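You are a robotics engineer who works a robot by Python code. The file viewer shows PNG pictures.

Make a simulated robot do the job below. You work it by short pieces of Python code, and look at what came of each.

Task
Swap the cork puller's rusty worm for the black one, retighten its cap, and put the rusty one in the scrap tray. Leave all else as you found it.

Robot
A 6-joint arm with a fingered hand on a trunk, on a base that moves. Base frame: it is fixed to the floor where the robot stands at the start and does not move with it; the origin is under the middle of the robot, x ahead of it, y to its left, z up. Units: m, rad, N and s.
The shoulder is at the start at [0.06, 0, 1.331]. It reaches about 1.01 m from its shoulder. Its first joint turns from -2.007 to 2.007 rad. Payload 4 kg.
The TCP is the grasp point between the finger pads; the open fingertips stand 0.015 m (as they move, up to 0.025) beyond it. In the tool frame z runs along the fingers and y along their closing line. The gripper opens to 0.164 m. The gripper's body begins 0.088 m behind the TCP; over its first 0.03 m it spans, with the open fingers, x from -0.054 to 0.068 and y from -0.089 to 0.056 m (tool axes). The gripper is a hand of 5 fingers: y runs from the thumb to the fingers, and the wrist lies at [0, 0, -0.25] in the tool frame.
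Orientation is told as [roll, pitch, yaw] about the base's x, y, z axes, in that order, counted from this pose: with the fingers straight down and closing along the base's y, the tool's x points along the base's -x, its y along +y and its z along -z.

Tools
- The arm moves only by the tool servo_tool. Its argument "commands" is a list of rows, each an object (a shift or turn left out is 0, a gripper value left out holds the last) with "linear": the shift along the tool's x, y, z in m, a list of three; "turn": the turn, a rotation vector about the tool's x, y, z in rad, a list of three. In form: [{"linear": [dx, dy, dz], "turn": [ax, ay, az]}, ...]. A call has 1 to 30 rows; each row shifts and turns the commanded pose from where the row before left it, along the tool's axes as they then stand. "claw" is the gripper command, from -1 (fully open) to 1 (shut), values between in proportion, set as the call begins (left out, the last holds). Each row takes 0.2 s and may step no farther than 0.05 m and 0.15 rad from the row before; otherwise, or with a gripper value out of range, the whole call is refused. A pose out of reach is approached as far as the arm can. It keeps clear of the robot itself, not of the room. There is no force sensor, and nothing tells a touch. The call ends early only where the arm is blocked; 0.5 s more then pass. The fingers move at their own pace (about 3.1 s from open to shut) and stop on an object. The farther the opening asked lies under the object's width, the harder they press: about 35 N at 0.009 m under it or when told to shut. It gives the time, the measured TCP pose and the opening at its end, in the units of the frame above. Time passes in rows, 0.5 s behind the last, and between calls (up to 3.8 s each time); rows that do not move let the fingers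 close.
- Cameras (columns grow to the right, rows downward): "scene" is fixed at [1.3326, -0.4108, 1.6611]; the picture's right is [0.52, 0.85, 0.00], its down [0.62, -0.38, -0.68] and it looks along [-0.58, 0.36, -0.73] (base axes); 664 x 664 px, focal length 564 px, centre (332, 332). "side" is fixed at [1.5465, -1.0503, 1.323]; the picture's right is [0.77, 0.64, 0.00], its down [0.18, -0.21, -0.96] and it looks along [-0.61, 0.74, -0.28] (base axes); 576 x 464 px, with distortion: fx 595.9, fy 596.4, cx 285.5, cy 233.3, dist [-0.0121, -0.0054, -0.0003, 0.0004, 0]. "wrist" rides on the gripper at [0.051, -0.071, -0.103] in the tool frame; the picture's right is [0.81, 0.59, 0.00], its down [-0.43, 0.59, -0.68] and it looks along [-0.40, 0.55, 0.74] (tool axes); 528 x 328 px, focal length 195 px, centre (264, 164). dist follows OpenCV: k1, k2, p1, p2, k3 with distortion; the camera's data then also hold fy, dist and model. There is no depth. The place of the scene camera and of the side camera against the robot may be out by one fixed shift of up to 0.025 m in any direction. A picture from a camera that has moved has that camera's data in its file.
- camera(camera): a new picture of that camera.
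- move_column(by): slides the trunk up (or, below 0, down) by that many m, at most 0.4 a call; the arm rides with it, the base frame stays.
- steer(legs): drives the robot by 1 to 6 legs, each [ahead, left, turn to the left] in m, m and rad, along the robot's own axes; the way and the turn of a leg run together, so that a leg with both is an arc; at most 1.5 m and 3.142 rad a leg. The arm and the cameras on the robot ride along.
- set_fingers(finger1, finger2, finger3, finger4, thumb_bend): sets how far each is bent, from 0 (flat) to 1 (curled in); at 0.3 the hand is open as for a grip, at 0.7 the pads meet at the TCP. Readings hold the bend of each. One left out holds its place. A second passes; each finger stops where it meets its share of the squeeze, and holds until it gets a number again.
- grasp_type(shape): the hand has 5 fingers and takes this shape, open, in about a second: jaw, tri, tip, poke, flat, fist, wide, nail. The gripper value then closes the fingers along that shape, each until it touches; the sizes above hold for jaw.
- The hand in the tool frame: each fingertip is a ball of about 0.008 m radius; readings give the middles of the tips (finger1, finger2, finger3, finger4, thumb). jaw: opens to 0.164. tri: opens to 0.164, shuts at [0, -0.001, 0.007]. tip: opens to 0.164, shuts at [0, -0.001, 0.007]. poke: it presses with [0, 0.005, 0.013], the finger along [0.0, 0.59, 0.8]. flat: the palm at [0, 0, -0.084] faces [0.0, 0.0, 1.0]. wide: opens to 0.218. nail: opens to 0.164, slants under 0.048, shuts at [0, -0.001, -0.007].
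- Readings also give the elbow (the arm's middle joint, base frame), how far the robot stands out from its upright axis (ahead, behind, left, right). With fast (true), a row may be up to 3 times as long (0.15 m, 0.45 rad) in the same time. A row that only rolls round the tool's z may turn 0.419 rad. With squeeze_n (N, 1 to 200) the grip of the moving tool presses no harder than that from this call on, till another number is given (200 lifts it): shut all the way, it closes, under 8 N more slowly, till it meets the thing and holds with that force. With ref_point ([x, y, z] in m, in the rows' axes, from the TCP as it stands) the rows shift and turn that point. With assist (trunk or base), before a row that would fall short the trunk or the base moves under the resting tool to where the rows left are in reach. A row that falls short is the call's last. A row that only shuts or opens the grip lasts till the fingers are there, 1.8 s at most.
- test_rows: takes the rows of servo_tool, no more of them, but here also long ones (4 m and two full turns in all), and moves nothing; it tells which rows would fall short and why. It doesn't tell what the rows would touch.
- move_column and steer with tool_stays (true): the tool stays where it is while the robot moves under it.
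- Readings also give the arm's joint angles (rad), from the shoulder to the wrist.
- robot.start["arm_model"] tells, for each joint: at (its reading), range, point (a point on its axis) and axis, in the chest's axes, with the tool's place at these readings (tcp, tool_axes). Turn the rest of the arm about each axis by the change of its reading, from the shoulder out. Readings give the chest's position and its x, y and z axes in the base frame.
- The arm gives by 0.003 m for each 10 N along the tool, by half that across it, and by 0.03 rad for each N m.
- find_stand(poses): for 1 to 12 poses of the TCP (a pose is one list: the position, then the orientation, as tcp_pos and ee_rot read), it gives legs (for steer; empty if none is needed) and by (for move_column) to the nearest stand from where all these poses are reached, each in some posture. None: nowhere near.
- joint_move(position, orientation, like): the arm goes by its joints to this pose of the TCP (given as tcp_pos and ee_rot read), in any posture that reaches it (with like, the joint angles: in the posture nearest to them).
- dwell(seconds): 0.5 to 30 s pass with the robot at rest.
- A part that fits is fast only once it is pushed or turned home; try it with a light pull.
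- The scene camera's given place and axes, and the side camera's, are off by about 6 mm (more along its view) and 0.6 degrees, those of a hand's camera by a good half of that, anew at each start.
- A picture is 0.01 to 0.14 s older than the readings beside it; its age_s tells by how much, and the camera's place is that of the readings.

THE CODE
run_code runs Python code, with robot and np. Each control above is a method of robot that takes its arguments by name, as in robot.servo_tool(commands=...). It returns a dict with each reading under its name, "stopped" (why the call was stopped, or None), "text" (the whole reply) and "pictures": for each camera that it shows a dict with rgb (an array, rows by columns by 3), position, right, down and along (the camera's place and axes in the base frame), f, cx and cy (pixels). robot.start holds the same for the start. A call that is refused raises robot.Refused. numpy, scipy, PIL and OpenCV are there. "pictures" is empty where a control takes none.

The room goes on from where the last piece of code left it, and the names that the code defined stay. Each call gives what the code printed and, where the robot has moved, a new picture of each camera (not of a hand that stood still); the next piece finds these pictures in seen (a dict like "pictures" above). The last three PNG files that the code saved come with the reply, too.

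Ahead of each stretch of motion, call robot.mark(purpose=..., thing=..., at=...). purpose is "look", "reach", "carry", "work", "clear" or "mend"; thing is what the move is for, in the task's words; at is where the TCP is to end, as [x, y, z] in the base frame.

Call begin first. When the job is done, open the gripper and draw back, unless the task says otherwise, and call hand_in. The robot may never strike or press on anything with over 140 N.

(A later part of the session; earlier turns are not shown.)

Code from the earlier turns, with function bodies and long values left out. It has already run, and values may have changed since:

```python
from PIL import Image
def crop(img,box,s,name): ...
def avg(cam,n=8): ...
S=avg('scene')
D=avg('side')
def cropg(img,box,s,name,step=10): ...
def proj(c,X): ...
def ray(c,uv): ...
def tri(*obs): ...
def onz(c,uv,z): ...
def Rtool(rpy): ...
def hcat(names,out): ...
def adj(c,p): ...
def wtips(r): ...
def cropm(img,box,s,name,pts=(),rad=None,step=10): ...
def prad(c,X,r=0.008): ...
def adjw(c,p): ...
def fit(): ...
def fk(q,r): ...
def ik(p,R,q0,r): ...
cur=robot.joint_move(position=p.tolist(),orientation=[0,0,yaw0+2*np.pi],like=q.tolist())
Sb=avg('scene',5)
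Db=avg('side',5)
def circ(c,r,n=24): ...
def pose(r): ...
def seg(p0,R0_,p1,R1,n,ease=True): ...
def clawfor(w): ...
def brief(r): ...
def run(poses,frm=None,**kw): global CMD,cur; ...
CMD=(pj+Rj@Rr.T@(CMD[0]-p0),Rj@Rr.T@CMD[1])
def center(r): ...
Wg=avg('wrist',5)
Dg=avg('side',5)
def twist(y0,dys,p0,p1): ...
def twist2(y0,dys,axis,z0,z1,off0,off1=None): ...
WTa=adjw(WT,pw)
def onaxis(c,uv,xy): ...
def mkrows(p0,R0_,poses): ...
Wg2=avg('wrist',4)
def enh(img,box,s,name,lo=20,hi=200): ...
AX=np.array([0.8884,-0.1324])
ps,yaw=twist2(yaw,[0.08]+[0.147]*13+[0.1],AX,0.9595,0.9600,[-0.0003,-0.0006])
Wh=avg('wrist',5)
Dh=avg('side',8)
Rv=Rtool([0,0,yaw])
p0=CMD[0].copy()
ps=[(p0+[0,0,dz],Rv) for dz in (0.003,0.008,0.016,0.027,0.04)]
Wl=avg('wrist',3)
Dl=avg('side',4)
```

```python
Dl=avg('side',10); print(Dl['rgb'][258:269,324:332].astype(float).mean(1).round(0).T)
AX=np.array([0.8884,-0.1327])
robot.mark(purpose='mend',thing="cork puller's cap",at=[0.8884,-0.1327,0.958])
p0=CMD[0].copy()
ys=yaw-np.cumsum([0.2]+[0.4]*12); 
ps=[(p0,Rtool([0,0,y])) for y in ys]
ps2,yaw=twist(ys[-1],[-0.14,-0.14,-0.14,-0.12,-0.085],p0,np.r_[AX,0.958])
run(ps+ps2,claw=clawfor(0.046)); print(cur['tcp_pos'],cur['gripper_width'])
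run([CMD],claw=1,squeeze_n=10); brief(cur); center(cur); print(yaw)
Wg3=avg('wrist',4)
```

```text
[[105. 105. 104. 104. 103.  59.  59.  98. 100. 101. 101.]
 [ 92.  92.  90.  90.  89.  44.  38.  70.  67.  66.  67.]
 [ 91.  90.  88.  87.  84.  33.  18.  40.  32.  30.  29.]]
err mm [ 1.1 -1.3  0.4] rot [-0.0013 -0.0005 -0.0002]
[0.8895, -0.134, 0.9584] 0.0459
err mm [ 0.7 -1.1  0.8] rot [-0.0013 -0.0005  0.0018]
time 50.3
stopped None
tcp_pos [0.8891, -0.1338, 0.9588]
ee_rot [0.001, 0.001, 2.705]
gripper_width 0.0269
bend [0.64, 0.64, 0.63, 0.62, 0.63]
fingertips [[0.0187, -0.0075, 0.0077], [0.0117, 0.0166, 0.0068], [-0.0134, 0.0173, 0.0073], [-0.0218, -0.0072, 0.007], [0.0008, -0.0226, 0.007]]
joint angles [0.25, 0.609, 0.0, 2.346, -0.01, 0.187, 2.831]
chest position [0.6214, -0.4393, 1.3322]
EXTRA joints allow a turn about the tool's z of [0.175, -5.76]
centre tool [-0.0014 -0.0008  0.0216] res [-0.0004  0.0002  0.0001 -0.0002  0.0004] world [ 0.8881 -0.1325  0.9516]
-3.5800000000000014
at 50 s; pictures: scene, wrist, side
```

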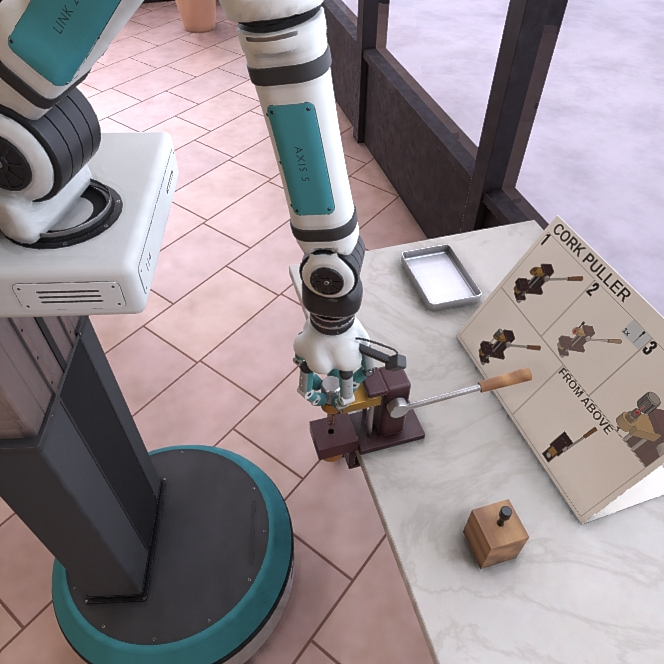

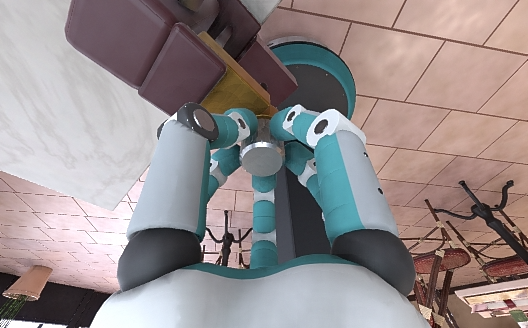

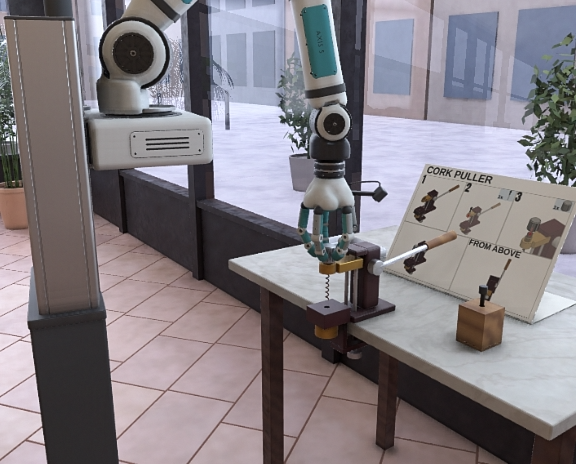

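```python
robot.mark(purpose='work',thing="cork puller's cap",at=[0.8884,-0.1327,0.962])
ps,yaw=twist2(yaw,[0.08,0.12]+[0.147]*21+[0.1],np.array([0.8881,-0.1324]),0.9585,0.9618,[-0.0004,-0.0004])
run(ps); brief(cur); center(cur); print(yaw)
def look():
    global Wh,Dh
    Wh=avg('wrist',5); Dh=avg('side',8)
    cropg(Wh['rgb'],(225,95,305,190),7,'c1.png'); cropg(Dh['rgb'],(300,225,360,305),9,'c2.png'); hcat(['c1.png','c2.png'],'b.png')
    print(Dh['rgb'][256:269,324:332].astype(float).mean(1).round(0).T)
look()
```

```text
err mm [ 0.6159  0.6307 -2.3   ] rot [-0.0004  0.0031 -0.003 ]
time 55.5
stopped None
tcp_pos [0.8884, -0.1313, 0.9595]
ee_rot [-0.001, 0.003, -0.196]
gripper_width 0.0267
bend [0.64, 0.64, 0.64, 0.63, 0.63]
fingertips [[0.019, -0.0054, 0.0056], [0.0115, 0.0163, 0.0066], [-0.0124, 0.0172, 0.0062], [-0.0209, -0.0067, 0.0068], [0.0004, -0.0215, 0.0057]]
joint angles [0.246, 0.604, 0.0, 2.349, 0.012, 0.187, -0.569]
chest position [0.6215, -0.4387, 1.3321]
EXTRA joints allow a turn about the tool's z of [3.491, -2.443]
centre tool [-0.0011 -0.0005  0.0209] res [-0.0002  0.0001  0.0001 -0.0002  0.0002] world [ 0.8894 -0.132   0.9533]
-0.19300000000000272
[[47. 50. 55. 60. 69. 86. 88. 51. 60. 94. 96. 97. 99.]
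 [55. 57. 60. 61. 65. 78. 77. 36. 40. 67. 64. 64. 65.]
 [54. 56. 58. 60. 63. 75. 70. 23. 19. 38. 30. 28. 29.]]
at 56 s; pictures: scene, wrist, side, b.png
```

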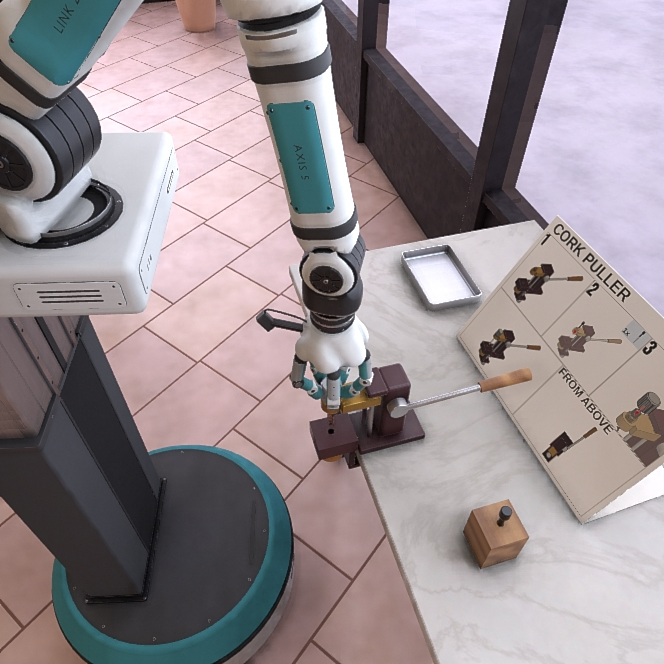

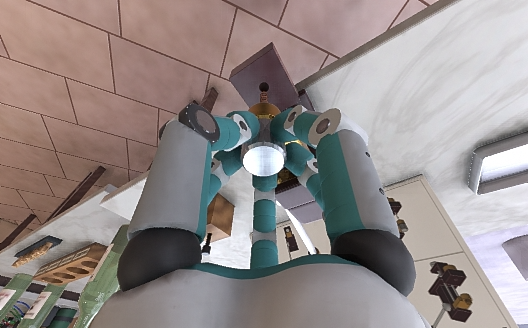

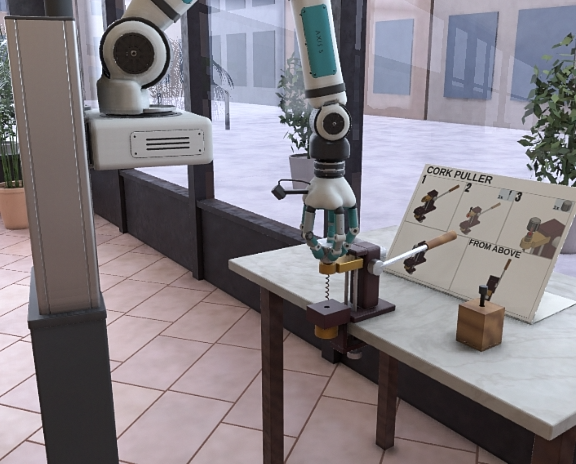

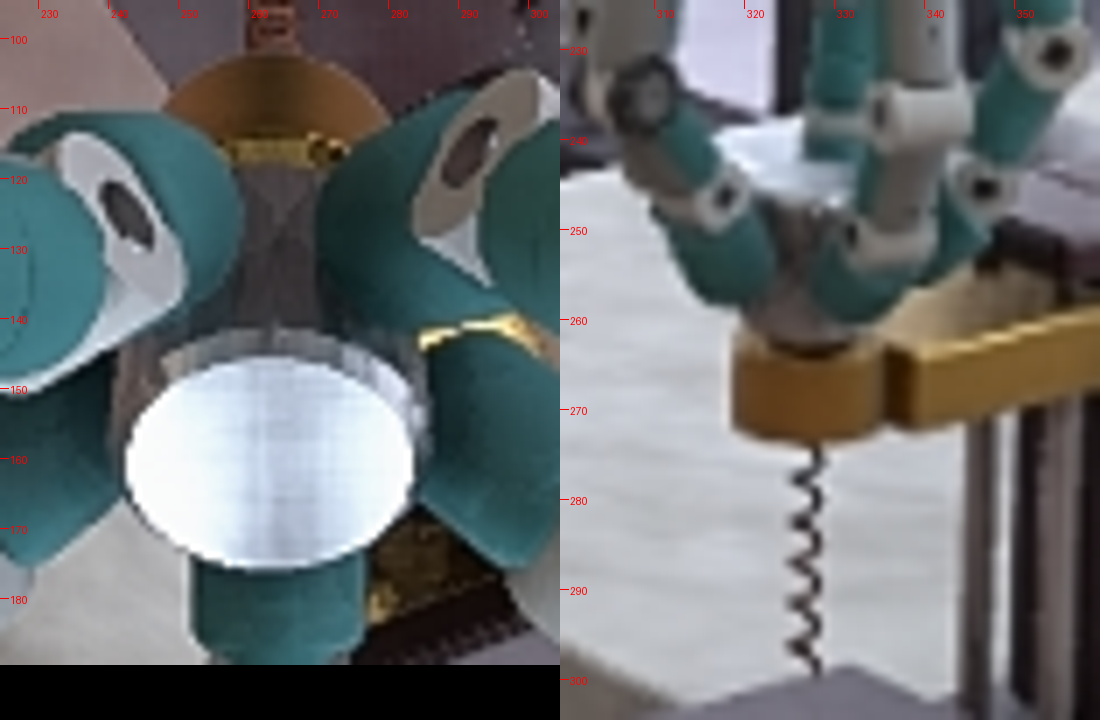

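```python
HIST={'g3a':(avg('wrist',12),avg('side',16),cur)}
names=[]
for i,W in enumerate([Wg,Wg2,Wg3,HIST['g3a'][0]]):
    enh(W['rgb'],(252,95,276,150),12,f'c{i}.png'); names.append(f'c{i}.png')
hcat(names,'a.png')
names=[]
for i,W in enumerate([Db,Dl,HIST['g3a'][1]]):
    enh(W['rgb'],(314,240,340,278),15,f'c{i}.png',10,170); names.append(f'c{i}.png')
hcat(names,'b.png')
for W in (Db,Dl,HIST['g3a'][1]): print(W['rgb'][260:267,319:336,2])
```

```text
[[146  80  73  71  67  71  74  77  85  93  95 104 126 113 114 144 130]
 [154  79  70  69  66  73  77  77  84  93  94 102 132 112 110 139 128]
 [132  71  71  70  66  72  79  77  82  92  92  99 136 104 104 123 123]
 [133  61  56  63  54  69  76  74  80  92  90  94 125  89  81 100  89]
 [101  63  44  51  36  40  48  46  45  51  51  57  82  79  69  77  60]
 [ 83  42  35  34  31  30  39  46  43  43  42  43  49  55  58  60  47]
 [ 71  44  33  28  27  28  30  32  32  34  35  37  36  40  46  53  45]]
[[174  72  69  71  75  75  82  79  84  84  90  92 115  93 107 109 132]
 [176  98  66  66  73  74  82  80  84  83  90  92 112  91 101 107 137]
 [147 116  84  63  65  66  78  78  84  82  86  89 109 110 109  93 116]
 [133 103  78  77  41  20  32  32  42  44  38  30  23  43  73  82  92]
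 [ 97  65  50  59  51  35  24  10   2   3   4  17  46  61  78  72  56]
 [ 84  41  32  33  32  32  40  44  40  38  38  41  49  52  58  54  43]
 [ 72  44  33  27  27  28  29  30  31  33  34  35  36  38  44  50  42]]
[[193  99  61  64  65  69  70  69  64  58  66  61  49  46  45  54  85]
 [177 117  72  62  62  70  72  72  70  67  79  89  82  87 106 112 136]
 [138 112  91  70  45  53  61  69  70  71  75  86  76  65  89  94 111]
 [131  95  75  79  35  17  17  31  30  26  26  20  17  55  86  87  91]
 [ 98  63  49  60  49  35  24   8   0   0   4  26  52  67  88  75  52]
 [ 83  41  31  33  28  30  36  42  36  35  34  39  47  48  54  50  42]
 [ 71  43  32  27  27  27  27  29  31  30  30  34  34  34  41  48  42]]
at 56 s; pictures: a.png, b.png
```

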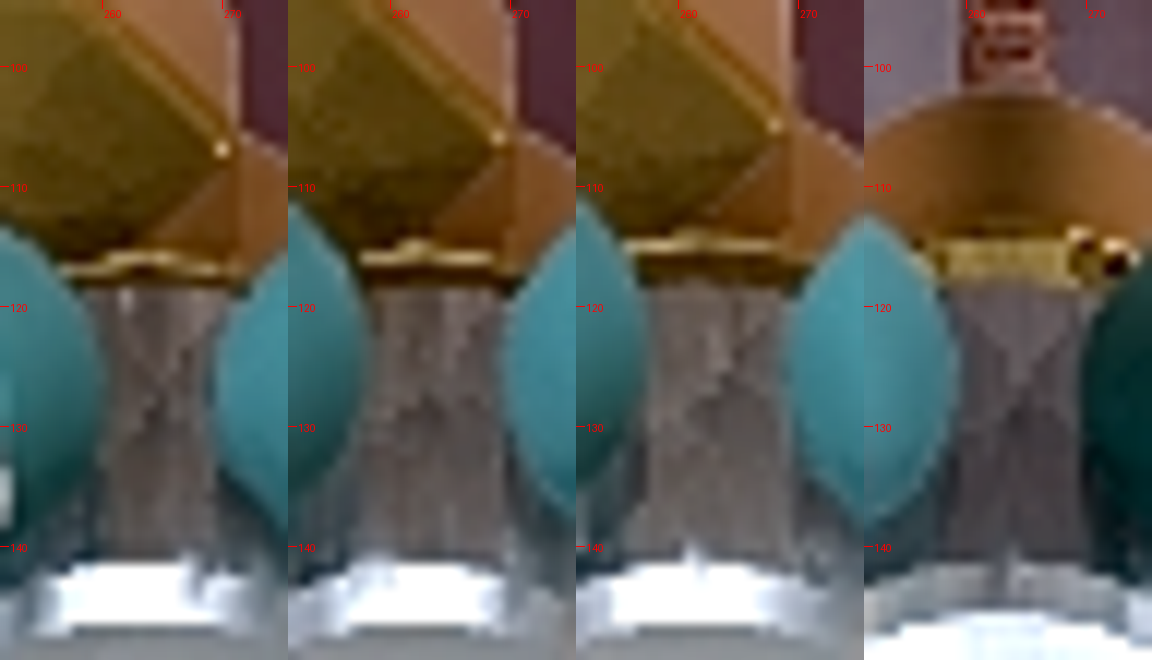

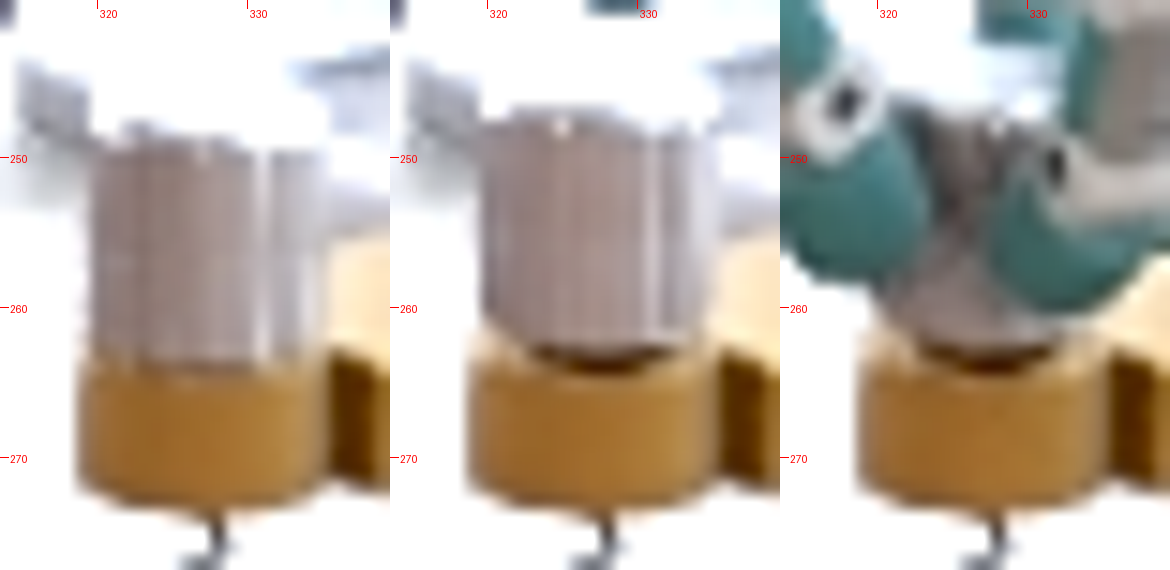

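```python
ps,yaw=twist2(yaw,[0.08]+[0.147]*14+[0.1],np.array([0.8881,-0.1324]),0.9618,0.9635,[-0.0004,-0.0004])
run(ps); brief(cur); center(cur); print(yaw)
look()
```

```text
err mm [-0.2268 -0.1615 -4.2   ] rot [-0.0027  0.0009 -0.008 ]
time 59.1
stopped None
tcp_pos [0.8877, -0.1331, 0.9593]
ee_rot [0.002, 0.002, 2.037]
gripper_width 0.0261
bend [0.64, 0.64, 0.64, 0.63, 0.63]
fingertips [[0.019, -0.0054, 0.0056], [0.0115, 0.0163, 0.0066], [-0.0132, 0.0154, 0.0063], [-0.0209, -0.0067, 0.0068], [0.0004, -0.0215, 0.0057]]
joint angles [0.248, 0.6, 0.0, 2.351, 0.002, 0.194, -2.794]
chest position [0.622, -0.4389, 1.3322]
EXTRA joints allow a turn about the tool's z of [5.76, -0.175]
centre tool [-0.0009 -0.0008  0.0207] res [-0.0003  0.0004 -0.0004  0.0002  0.0001] world [ 0.888  -0.132   0.9531]
2.0449999999999973
[[39. 40. 39. 44. 63. 81. 71. 47. 63. 96. 97. 98. 98.]
 [57. 59. 54. 52. 63. 74. 59. 31. 42. 68. 65. 64. 64.]
 [56. 58. 52. 51. 61. 69. 50. 16. 20. 38. 31. 28. 29.]]
at 59 s; pictures: scene, wrist, side, b.png
```

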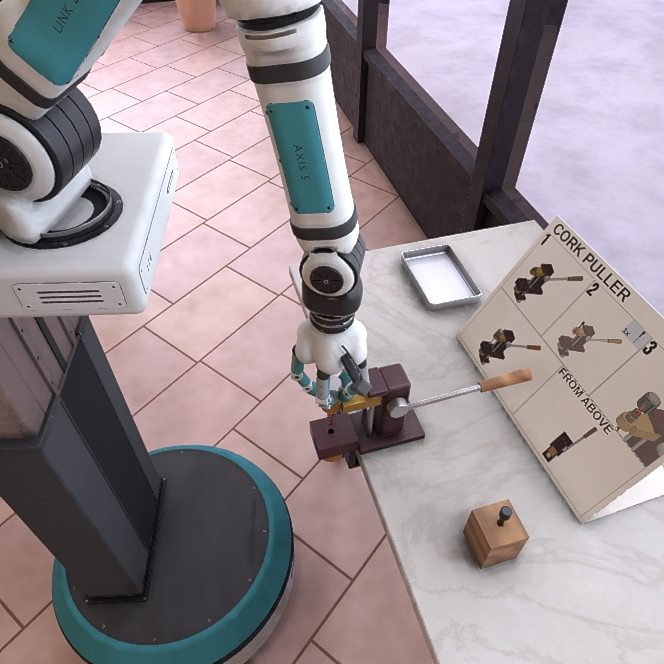

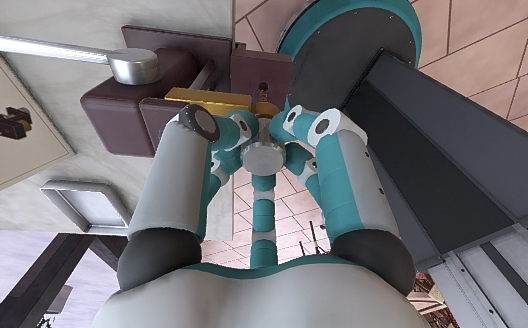

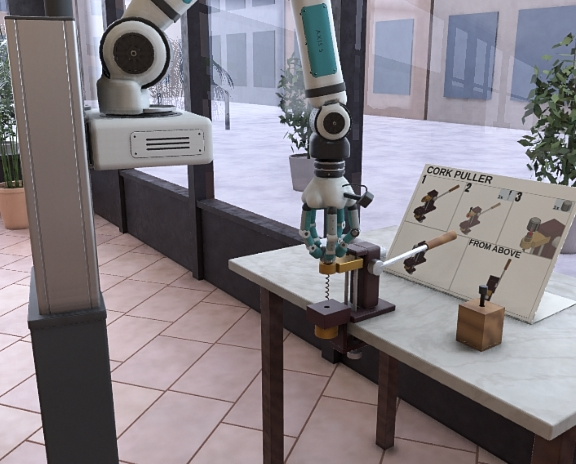

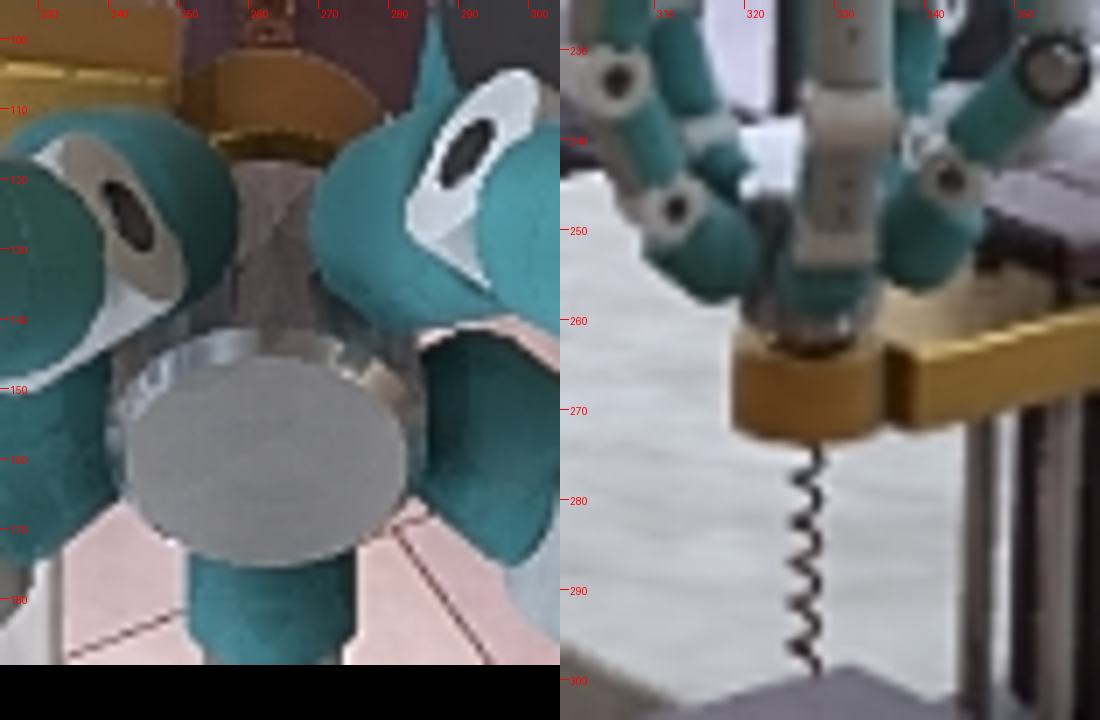

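```python
def avgf(cam,n=8):
    ims=[]
    for i in range(n):
        p=robot.camera(camera=cam)['pictures'][cam]; ims.append(p['rgb'].astype(float))
    q=dict(p); q['rgb']=np.mean(ims,0); return q
HIST['g3b']=(avgf('wrist',30),avg('side',10),cur)
from scipy.ndimage import gaussian_filter
def tex(W,name,box=(238,138,290,180)):
    g=W['rgb'].astype(float).mean(2); m=np.zeros_like(g); yy,xx=np.mgrid[:g.shape[0],:g.shape[1]]
    m[((xx-263)/18.5)**2+((yy-160.7)/13.3)**2<1]=1
    h=(g-gaussian_filter(g*m,4)/np.maximum(gaussian_filter(m,4),1e-6))*m
    h=gaussian_filter(h,0.6); s=h[m>0].std()
    a=np.clip(128+h/s*45,0,255).astype(np.uint8); cropg(np.dstack([a]*3),box,7,name); return s
print([tex(W,f'c{i}.png') for i,W in enumerate([Wg3,HIST['g3a'][0],HIST['g3b'][0]])])
hcat(['c0.png','c1.png','c2.png'],'a.png')
print([tex(W,f'c{i}.png') for i,W in enumerate([Wg,Wg2,Wg3])])
hcat(['c0.png','c1.png','c2.png'],'b.png')
enh(HIST['g3b'][0]['rgb'],(232,100,294,182),13,'c.png',40,170)
```

```text
[np.float64(1.318251205849316), np.float64(6.564305087809937), np.float64(1.4058149425140656)]
[np.float64(1.562290489651067), np.float64(1.2349587016858743), np.float64(1.318251205849316)]
at 59 s; pictures: a.png, b.png, c.png
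```

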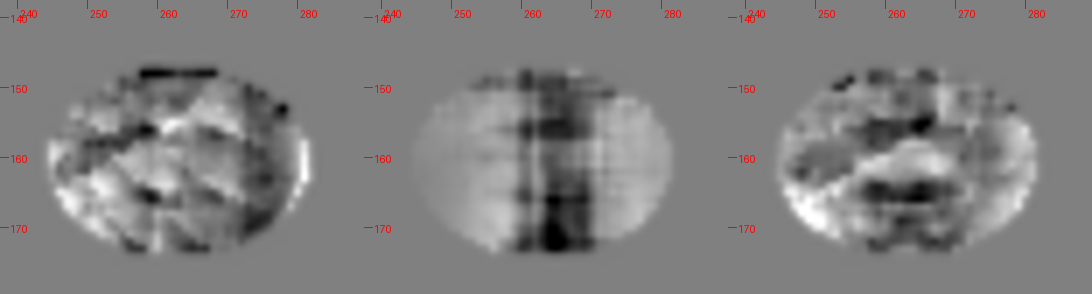

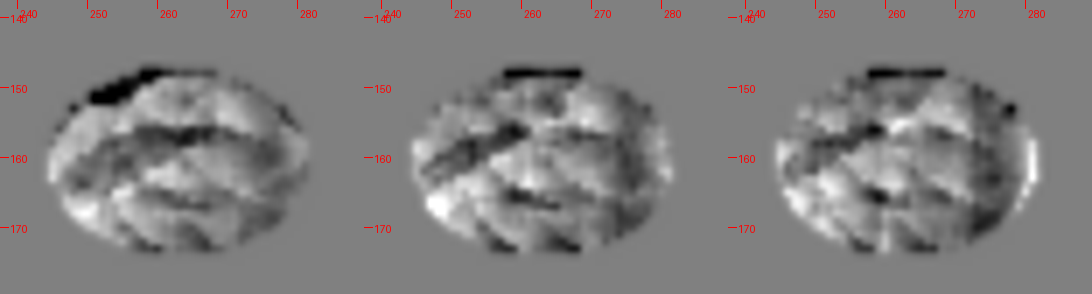

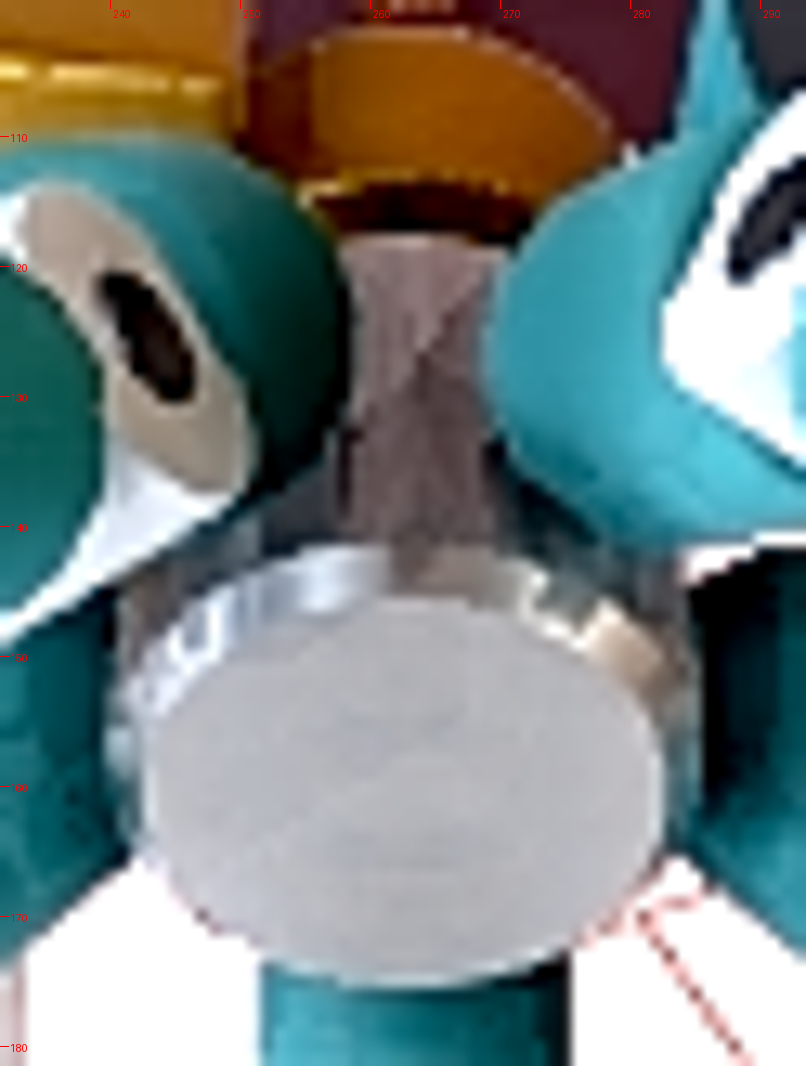

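```python
AX=np.array([0.8881,-0.1324])
def gapside(n=10):
    I=avgf('side',n)['rgb'][255:266,324:332,2].mean(1); return I.round(0)
def cycle_un(zg,sq=12):
    global yaw
    p0=CMD[0].copy()
    ys=yaw-np.cumsum([0.05,0.25]+[0.41]*12)
    ps=[CMD]+[(p0,Rtool([0,0,y])) for y in ys]
    rem=-3.58-ys[-1]
    ps2,yaw=twist(ys[-1],[rem*0.36,rem*0.36,rem*0.28],p0,np.r_[AX,zg])
    run(ps+ps2,claw=clawfor(0.046))
    run([CMD],claw=1,squeeze_n=sq); center(cur); print('z at grip',cur['tcp_pos'])
    ps,y=twist2(yaw,[0.07,0.14],AX,zg,zg+0.002,[0,0],[-0.0003,-0.0003])
    for k in range(2):
        pp=ps[-1][0]
        for i in range(9): y+=0.28; ps.append((pp,Rtool([0,0,y])))
        y+=0.145; ps.append((np.r_[AX,pp[2]+0.001],Rtool([0,0,y])))
    y+=0.085; ps.append((ps[-1][0],Rtool([0,0,y]))); yaw=y
    run(ps); brief(cur); center(cur); print(yaw)
robot.mark(purpose='work',thing="cork puller's cap",at=[0.8881,-0.1324,0.963])
cycle_un(0.959)
look()
```

```text
err mm [ 0.1  0.2 -1.7] rot [-0.0015  0.0062 -0.0022]
err mm [-0.1  0.4 -2. ] rot [-0.0046  0.0044  0.0028]
centre tool [-0.0001  0.0001  0.0206] res [-0.0003  0.0004 -0.0003  0.0001  0.0002] world [ 0.8879 -0.1321  0.9509]
z at grip [0.888, -0.132, 0.957]
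err mm [ 0.2  0.8 -5.2] rot [-0.0027  0.0076 -0.007 ]
time 70.8
stopped None
tcp_pos [0.8883, -0.1316, 0.9578]
ee_rot [0.008, -0.001, 2.038]
gripper_width 0.0273
bend [0.64, 0.64, 0.64, 0.64, 0.63]
fingertips [[0.0194, -0.0057, 0.0061], [0.0106, 0.0168, 0.0064], [-0.0131, 0.016, 0.0064], [-0.0195, -0.0068, 0.0076], [-0.0004, -0.0207, 0.0066]]
joint angles [0.248, 0.606, 0.0, 2.344, 0.014, 0.197, -2.805]
chest position [0.6215, -0.439, 1.3322]
EXTRA joints allow a turn about the tool's z of [5.76, -0.175]
centre tool [-0.0003 -0.0002  0.0204] res [ 0.0001 -0.0002  0.0002 -0.0002  0.0001] world [ 0.8883 -0.1312  0.9512]
2.0450000000000013
[[40. 45. 37. 41. 57. 82. 66. 56. 67. 97. 96. 97. 98.]
 [59. 64. 53. 51. 59. 74. 52. 37. 44. 69. 64. 64. 64.]
 [58. 64. 52. 50. 56. 66. 36. 16. 20. 38. 30. 28. 28.]]
at 71 s; pictures: scene, wrist, side, b.png
```

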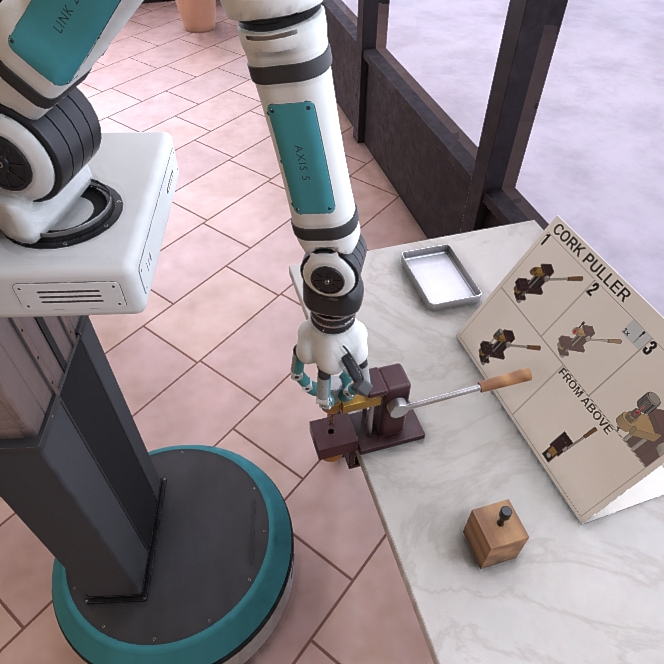

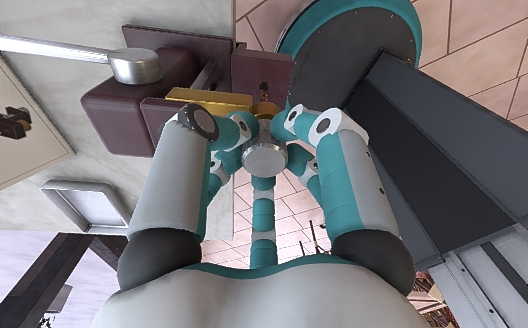

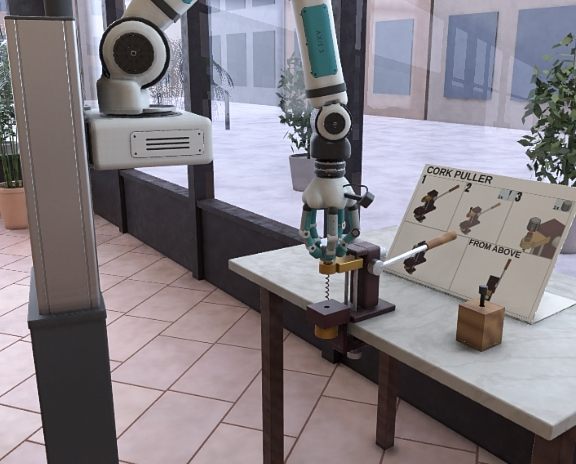

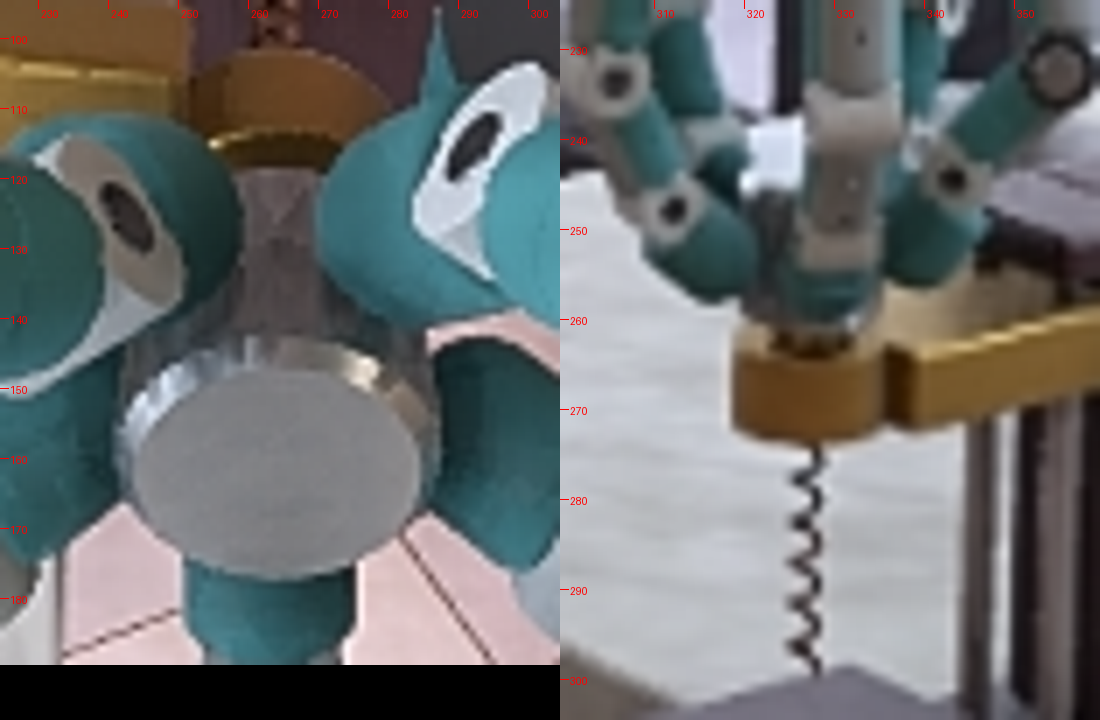

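```python
HIST['g4']=(avgf('wrist',20),avgf('side',10),cur)
from scipy.ndimage import map_coordinates
def capfit(W,uv):
    # centre of the top in the tool frame from its picture, depth from its known place
    return onaxis(WTa,uv,(0,0))
def unwrap(W,uv,zt):
    d=ray(WTa,uv); c=WTa['position']+d*(zt-WTa['position'][2])/d[2]
    a=np.radians(np.linspace(-54-80,-54+80,640)); rows=[]
    for r,dz in [(x,0) for x in np.linspace(0.012,0.014,10)]+[(0.014+x,x) for x in np.linspace(0,0.002,30)]+[(0.016,x) for x in np.linspace(0.002,0.032,90)]:
        X=c+np.stack([r*np.cos(a),r*np.sin(a),dz+0*a],1); q=proj(WTa,X)
        rows.append(np.stack([map_coordinates(W['rgb'][:,:,k].astype(float),[q[:,1],q[:,0]],order=3) for k in range(3)],1))
    return np.array(rows)
L=[unwrap(Wg3,(262.3,160.6),-0.0062),unwrap(HIST['g3a'][0],(263,160.5),-0.0062),unwrap(HIST['g3b'][0],(262.5,160.3),-0.0062),unwrap(HIST['g4'][0],(264,161.9),-0.007)]
im=np.clip((np.vstack(L)-30)/170,0,1)**0.8*255
Image.fromarray(im.astype(np.uint8)).resize((1280,1040)).save('a.png')
Sh=avgf('scene',8)
cropg(Sb['rgb'],(315,372,347,416),16,'c0.png'); 
Ss=S['rgb']; cropg(D['rgb'],(535,205,576,262),14,'c1.png'); hcat(['c0.png','c1.png'],'b.png')
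```

```text
at 71 s; pictures: a.png, b.png
```

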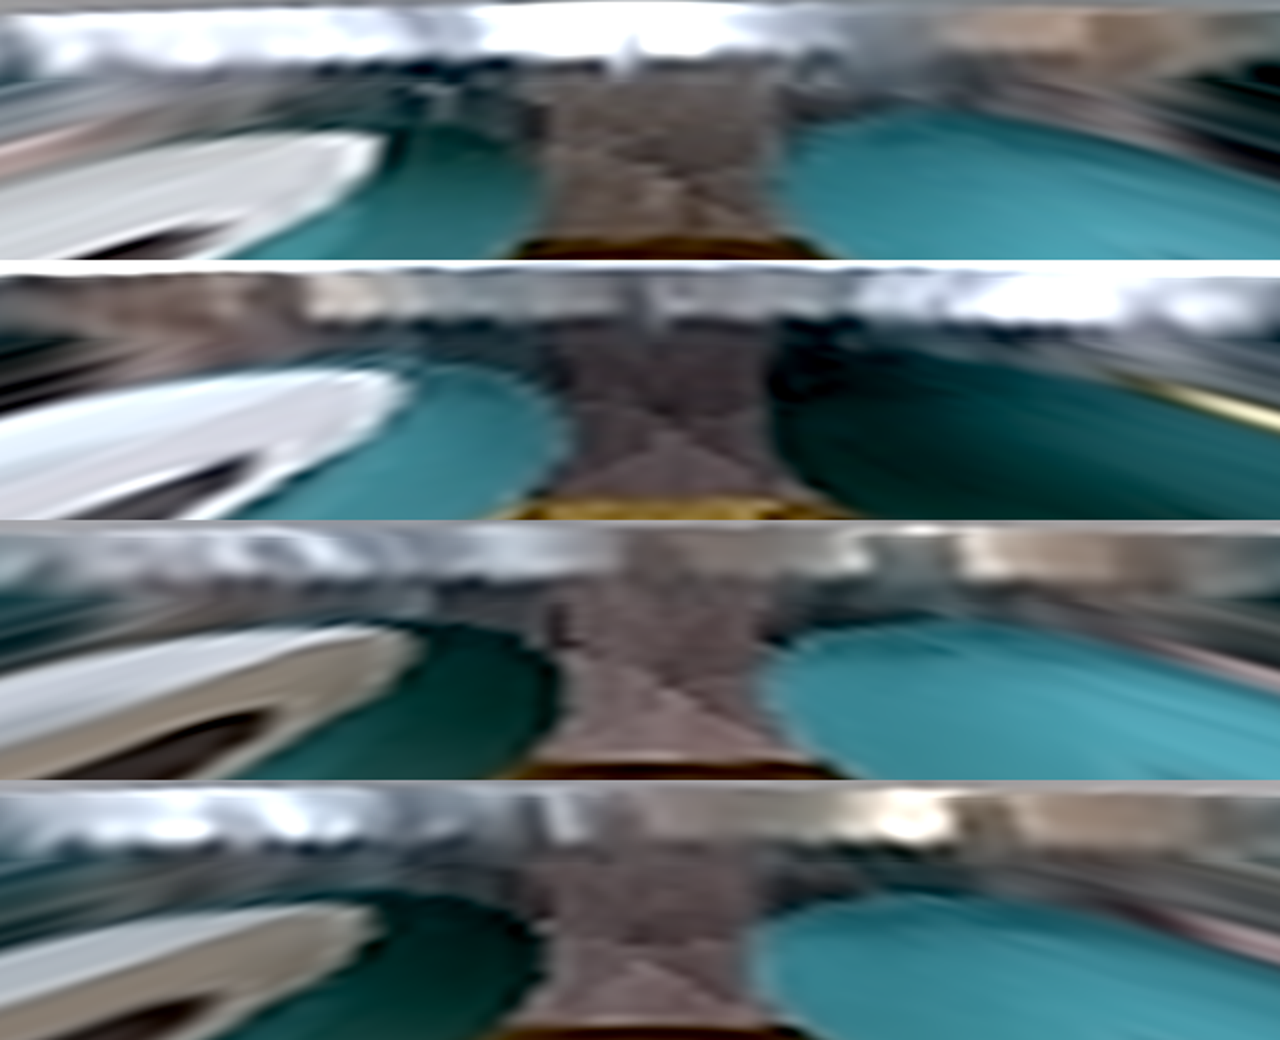

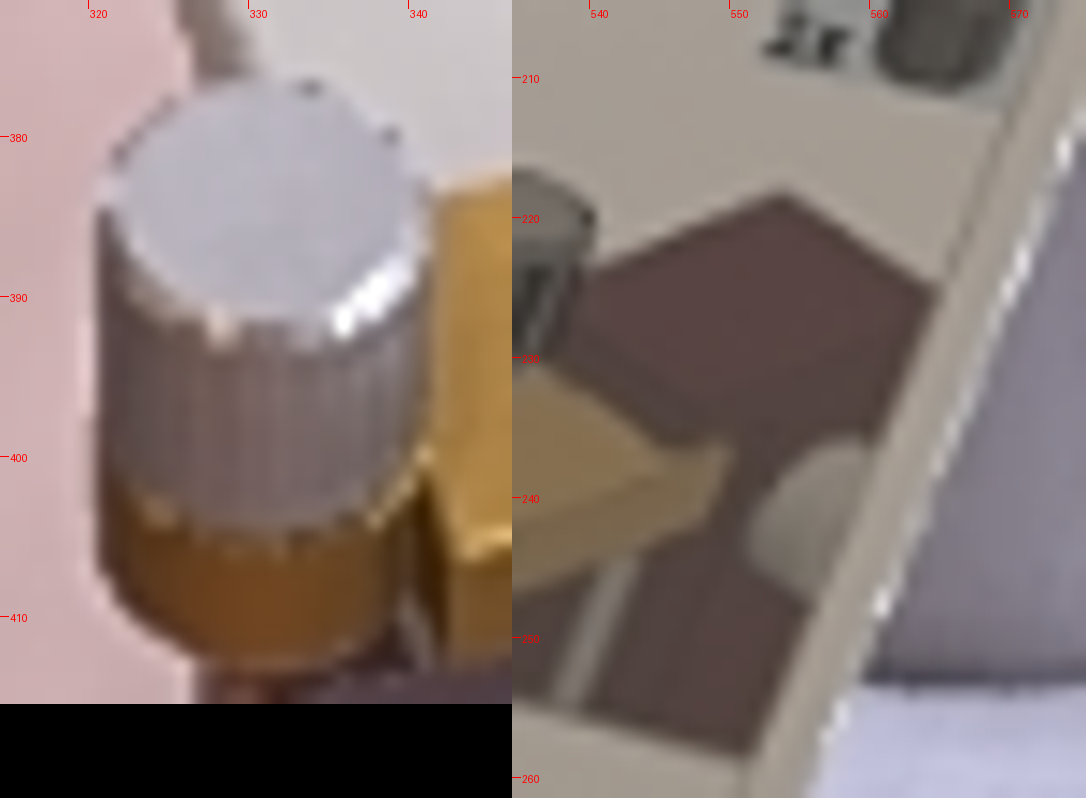

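```python
robot.mark(purpose='work',thing="cork puller's cap",at=[0.8881,-0.1324,0.964])
cycle_un(0.960)
look()
```

```text
err mm [ 0.2 -1.8 -1.7] rot [-0.0054  0.0003 -0.0042]
err mm [ 0.  -1.8 -1.2] rot [-0.0054  0.0003 -0.0022]
centre tool [-0.0008 -0.001   0.0221] res [-0.0002  0.      0.0002 -0.0003  0.0003] world [ 0.8878 -0.133   0.9518]
z at grip [0.8881, -0.1342, 0.9588]
err mm [ 0.7 -0.3 -1.7] rot [-0.0045 -0.     -0.    ]
time 82.4
stopped None
tcp_pos [0.8888, -0.1327, 0.9623]
ee_rot [0.002, 0.004, 2.045]
gripper_width 0.026
bend [0.64, 0.64, 0.64, 0.64, 0.63]
fingertips [[0.0192, -0.0064, 0.0074], [0.0119, 0.0171, 0.0057], [-0.0129, 0.0167, 0.0074], [-0.0205, -0.0069, 0.0068], [-0.0004, -0.0212, 0.0059]]
joint angles [0.244, 0.593, 0.0, 2.349, -0.012, 0.201, -2.782]
chest position [0.6215, -0.4391, 1.3322]
EXTRA joints allow a turn about the tool's z of [5.76, -0.175]
centre tool [-0.0006 -0.0001  0.021 ] res [-0.0002  0.0003 -0.0002  0.      0.0001] world [ 0.8886 -0.1322  0.9557]
2.0450000000000013
[[ 40.  42.  45.  63.  91. 103. 104.  76.  70.  98.  97.  98.  99.]
 [ 57.  55.  50.  56.  73.  79.  80.  52.  45.  69.  65.  64.  65.]
 [ 55.  53.  44.  42.  46.  44.  44.  22.  16.  37.  30.  29.  29.]]
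at 82 s; pictures: scene, wrist, side, b.png
```

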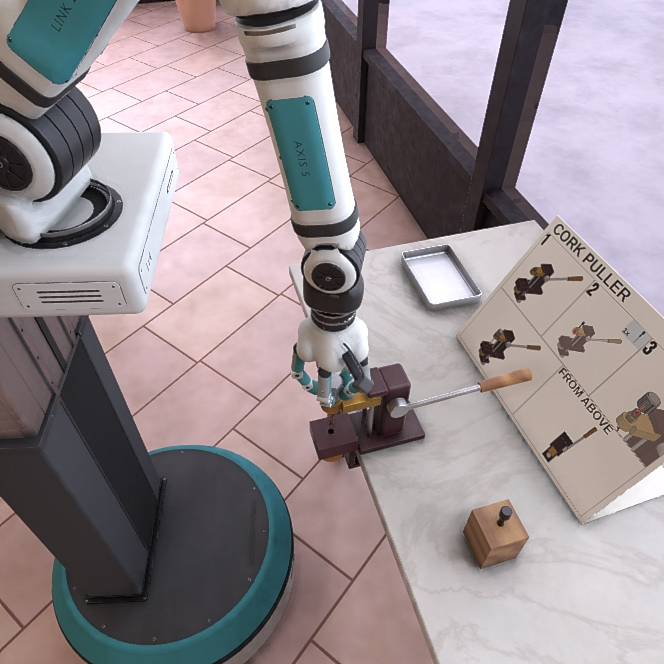

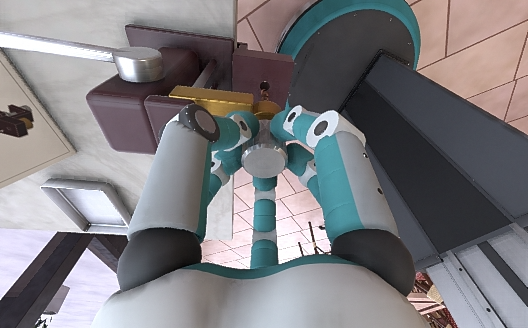

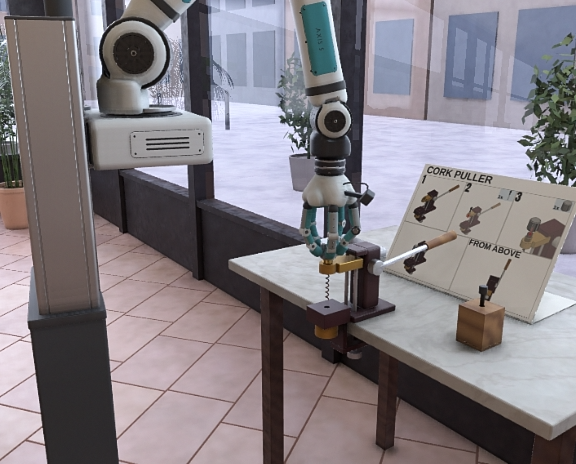

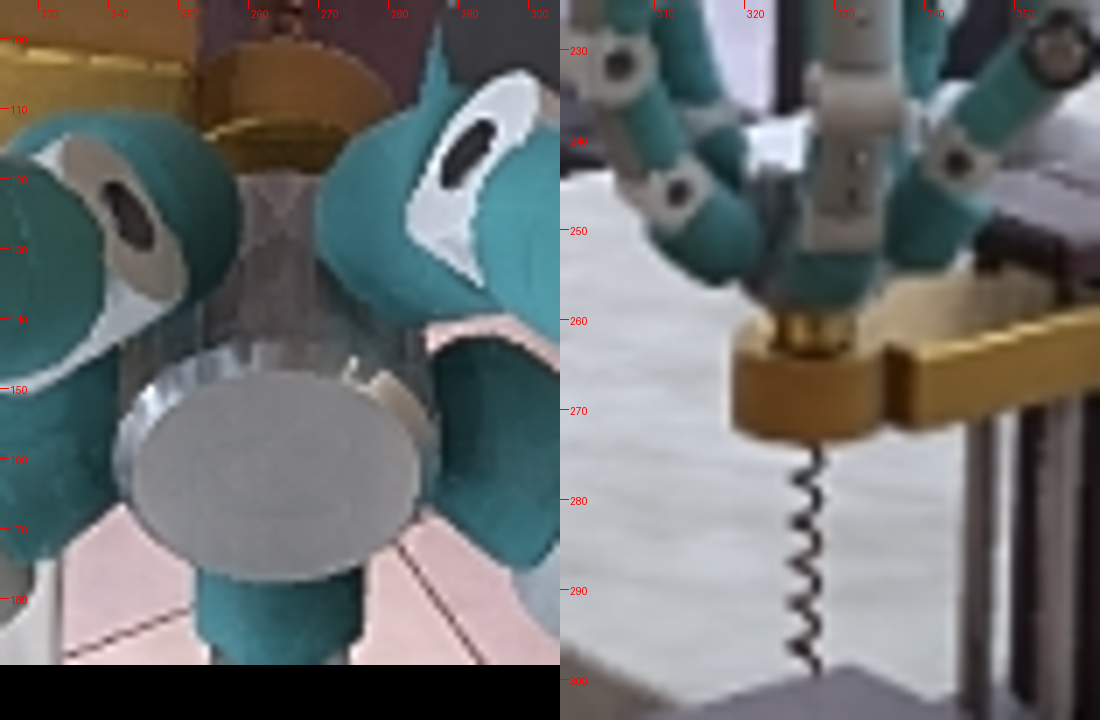

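```python
Rv=Rtool([0,0,yaw])
robot.mark(purpose='carry',thing="cork puller's cap",at=[0.70,0.06,0.8235])
p0=CMD[0].copy()
ps=[(p0+[0,0,dz],Rv) for dz in (0.003,0.008,0.016,0.027,0.04)]
run(ps); print(cur['tcp_pos'],cur['gripper_width']); center(cur)
Wl=avgf('wrist',8); Dl2=avgf('side',10); Sl=avgf('scene',8)
def u8(W): return np.clip(W['rgb'],0,255).astype(np.uint8)
cropg(u8(Wl),(225,70,305,190),7,'c1.png'); cropg(u8(Dl2),(300,210,360,310),9,'c2.png'); hcat(['c1.png','c2.png'],'b.png')
cropg(u8(Sl),(305,360,365,440),12,'a.png')
```

```text
err mm [ 1.2 -1.6 -1.9] rot [-0.0031  0.0018 -0.003 ]
[0.8893, -0.134, 1.0021] 0.0265
centre tool [-0.0002 -0.0001  0.0207] res [-0.0004  0.0003 -0.0001 -0.0002  0.0003] world [ 0.8893 -0.1338  0.9956]
at 84 s; pictures: scene, wrist, side, b.png, a.png
```

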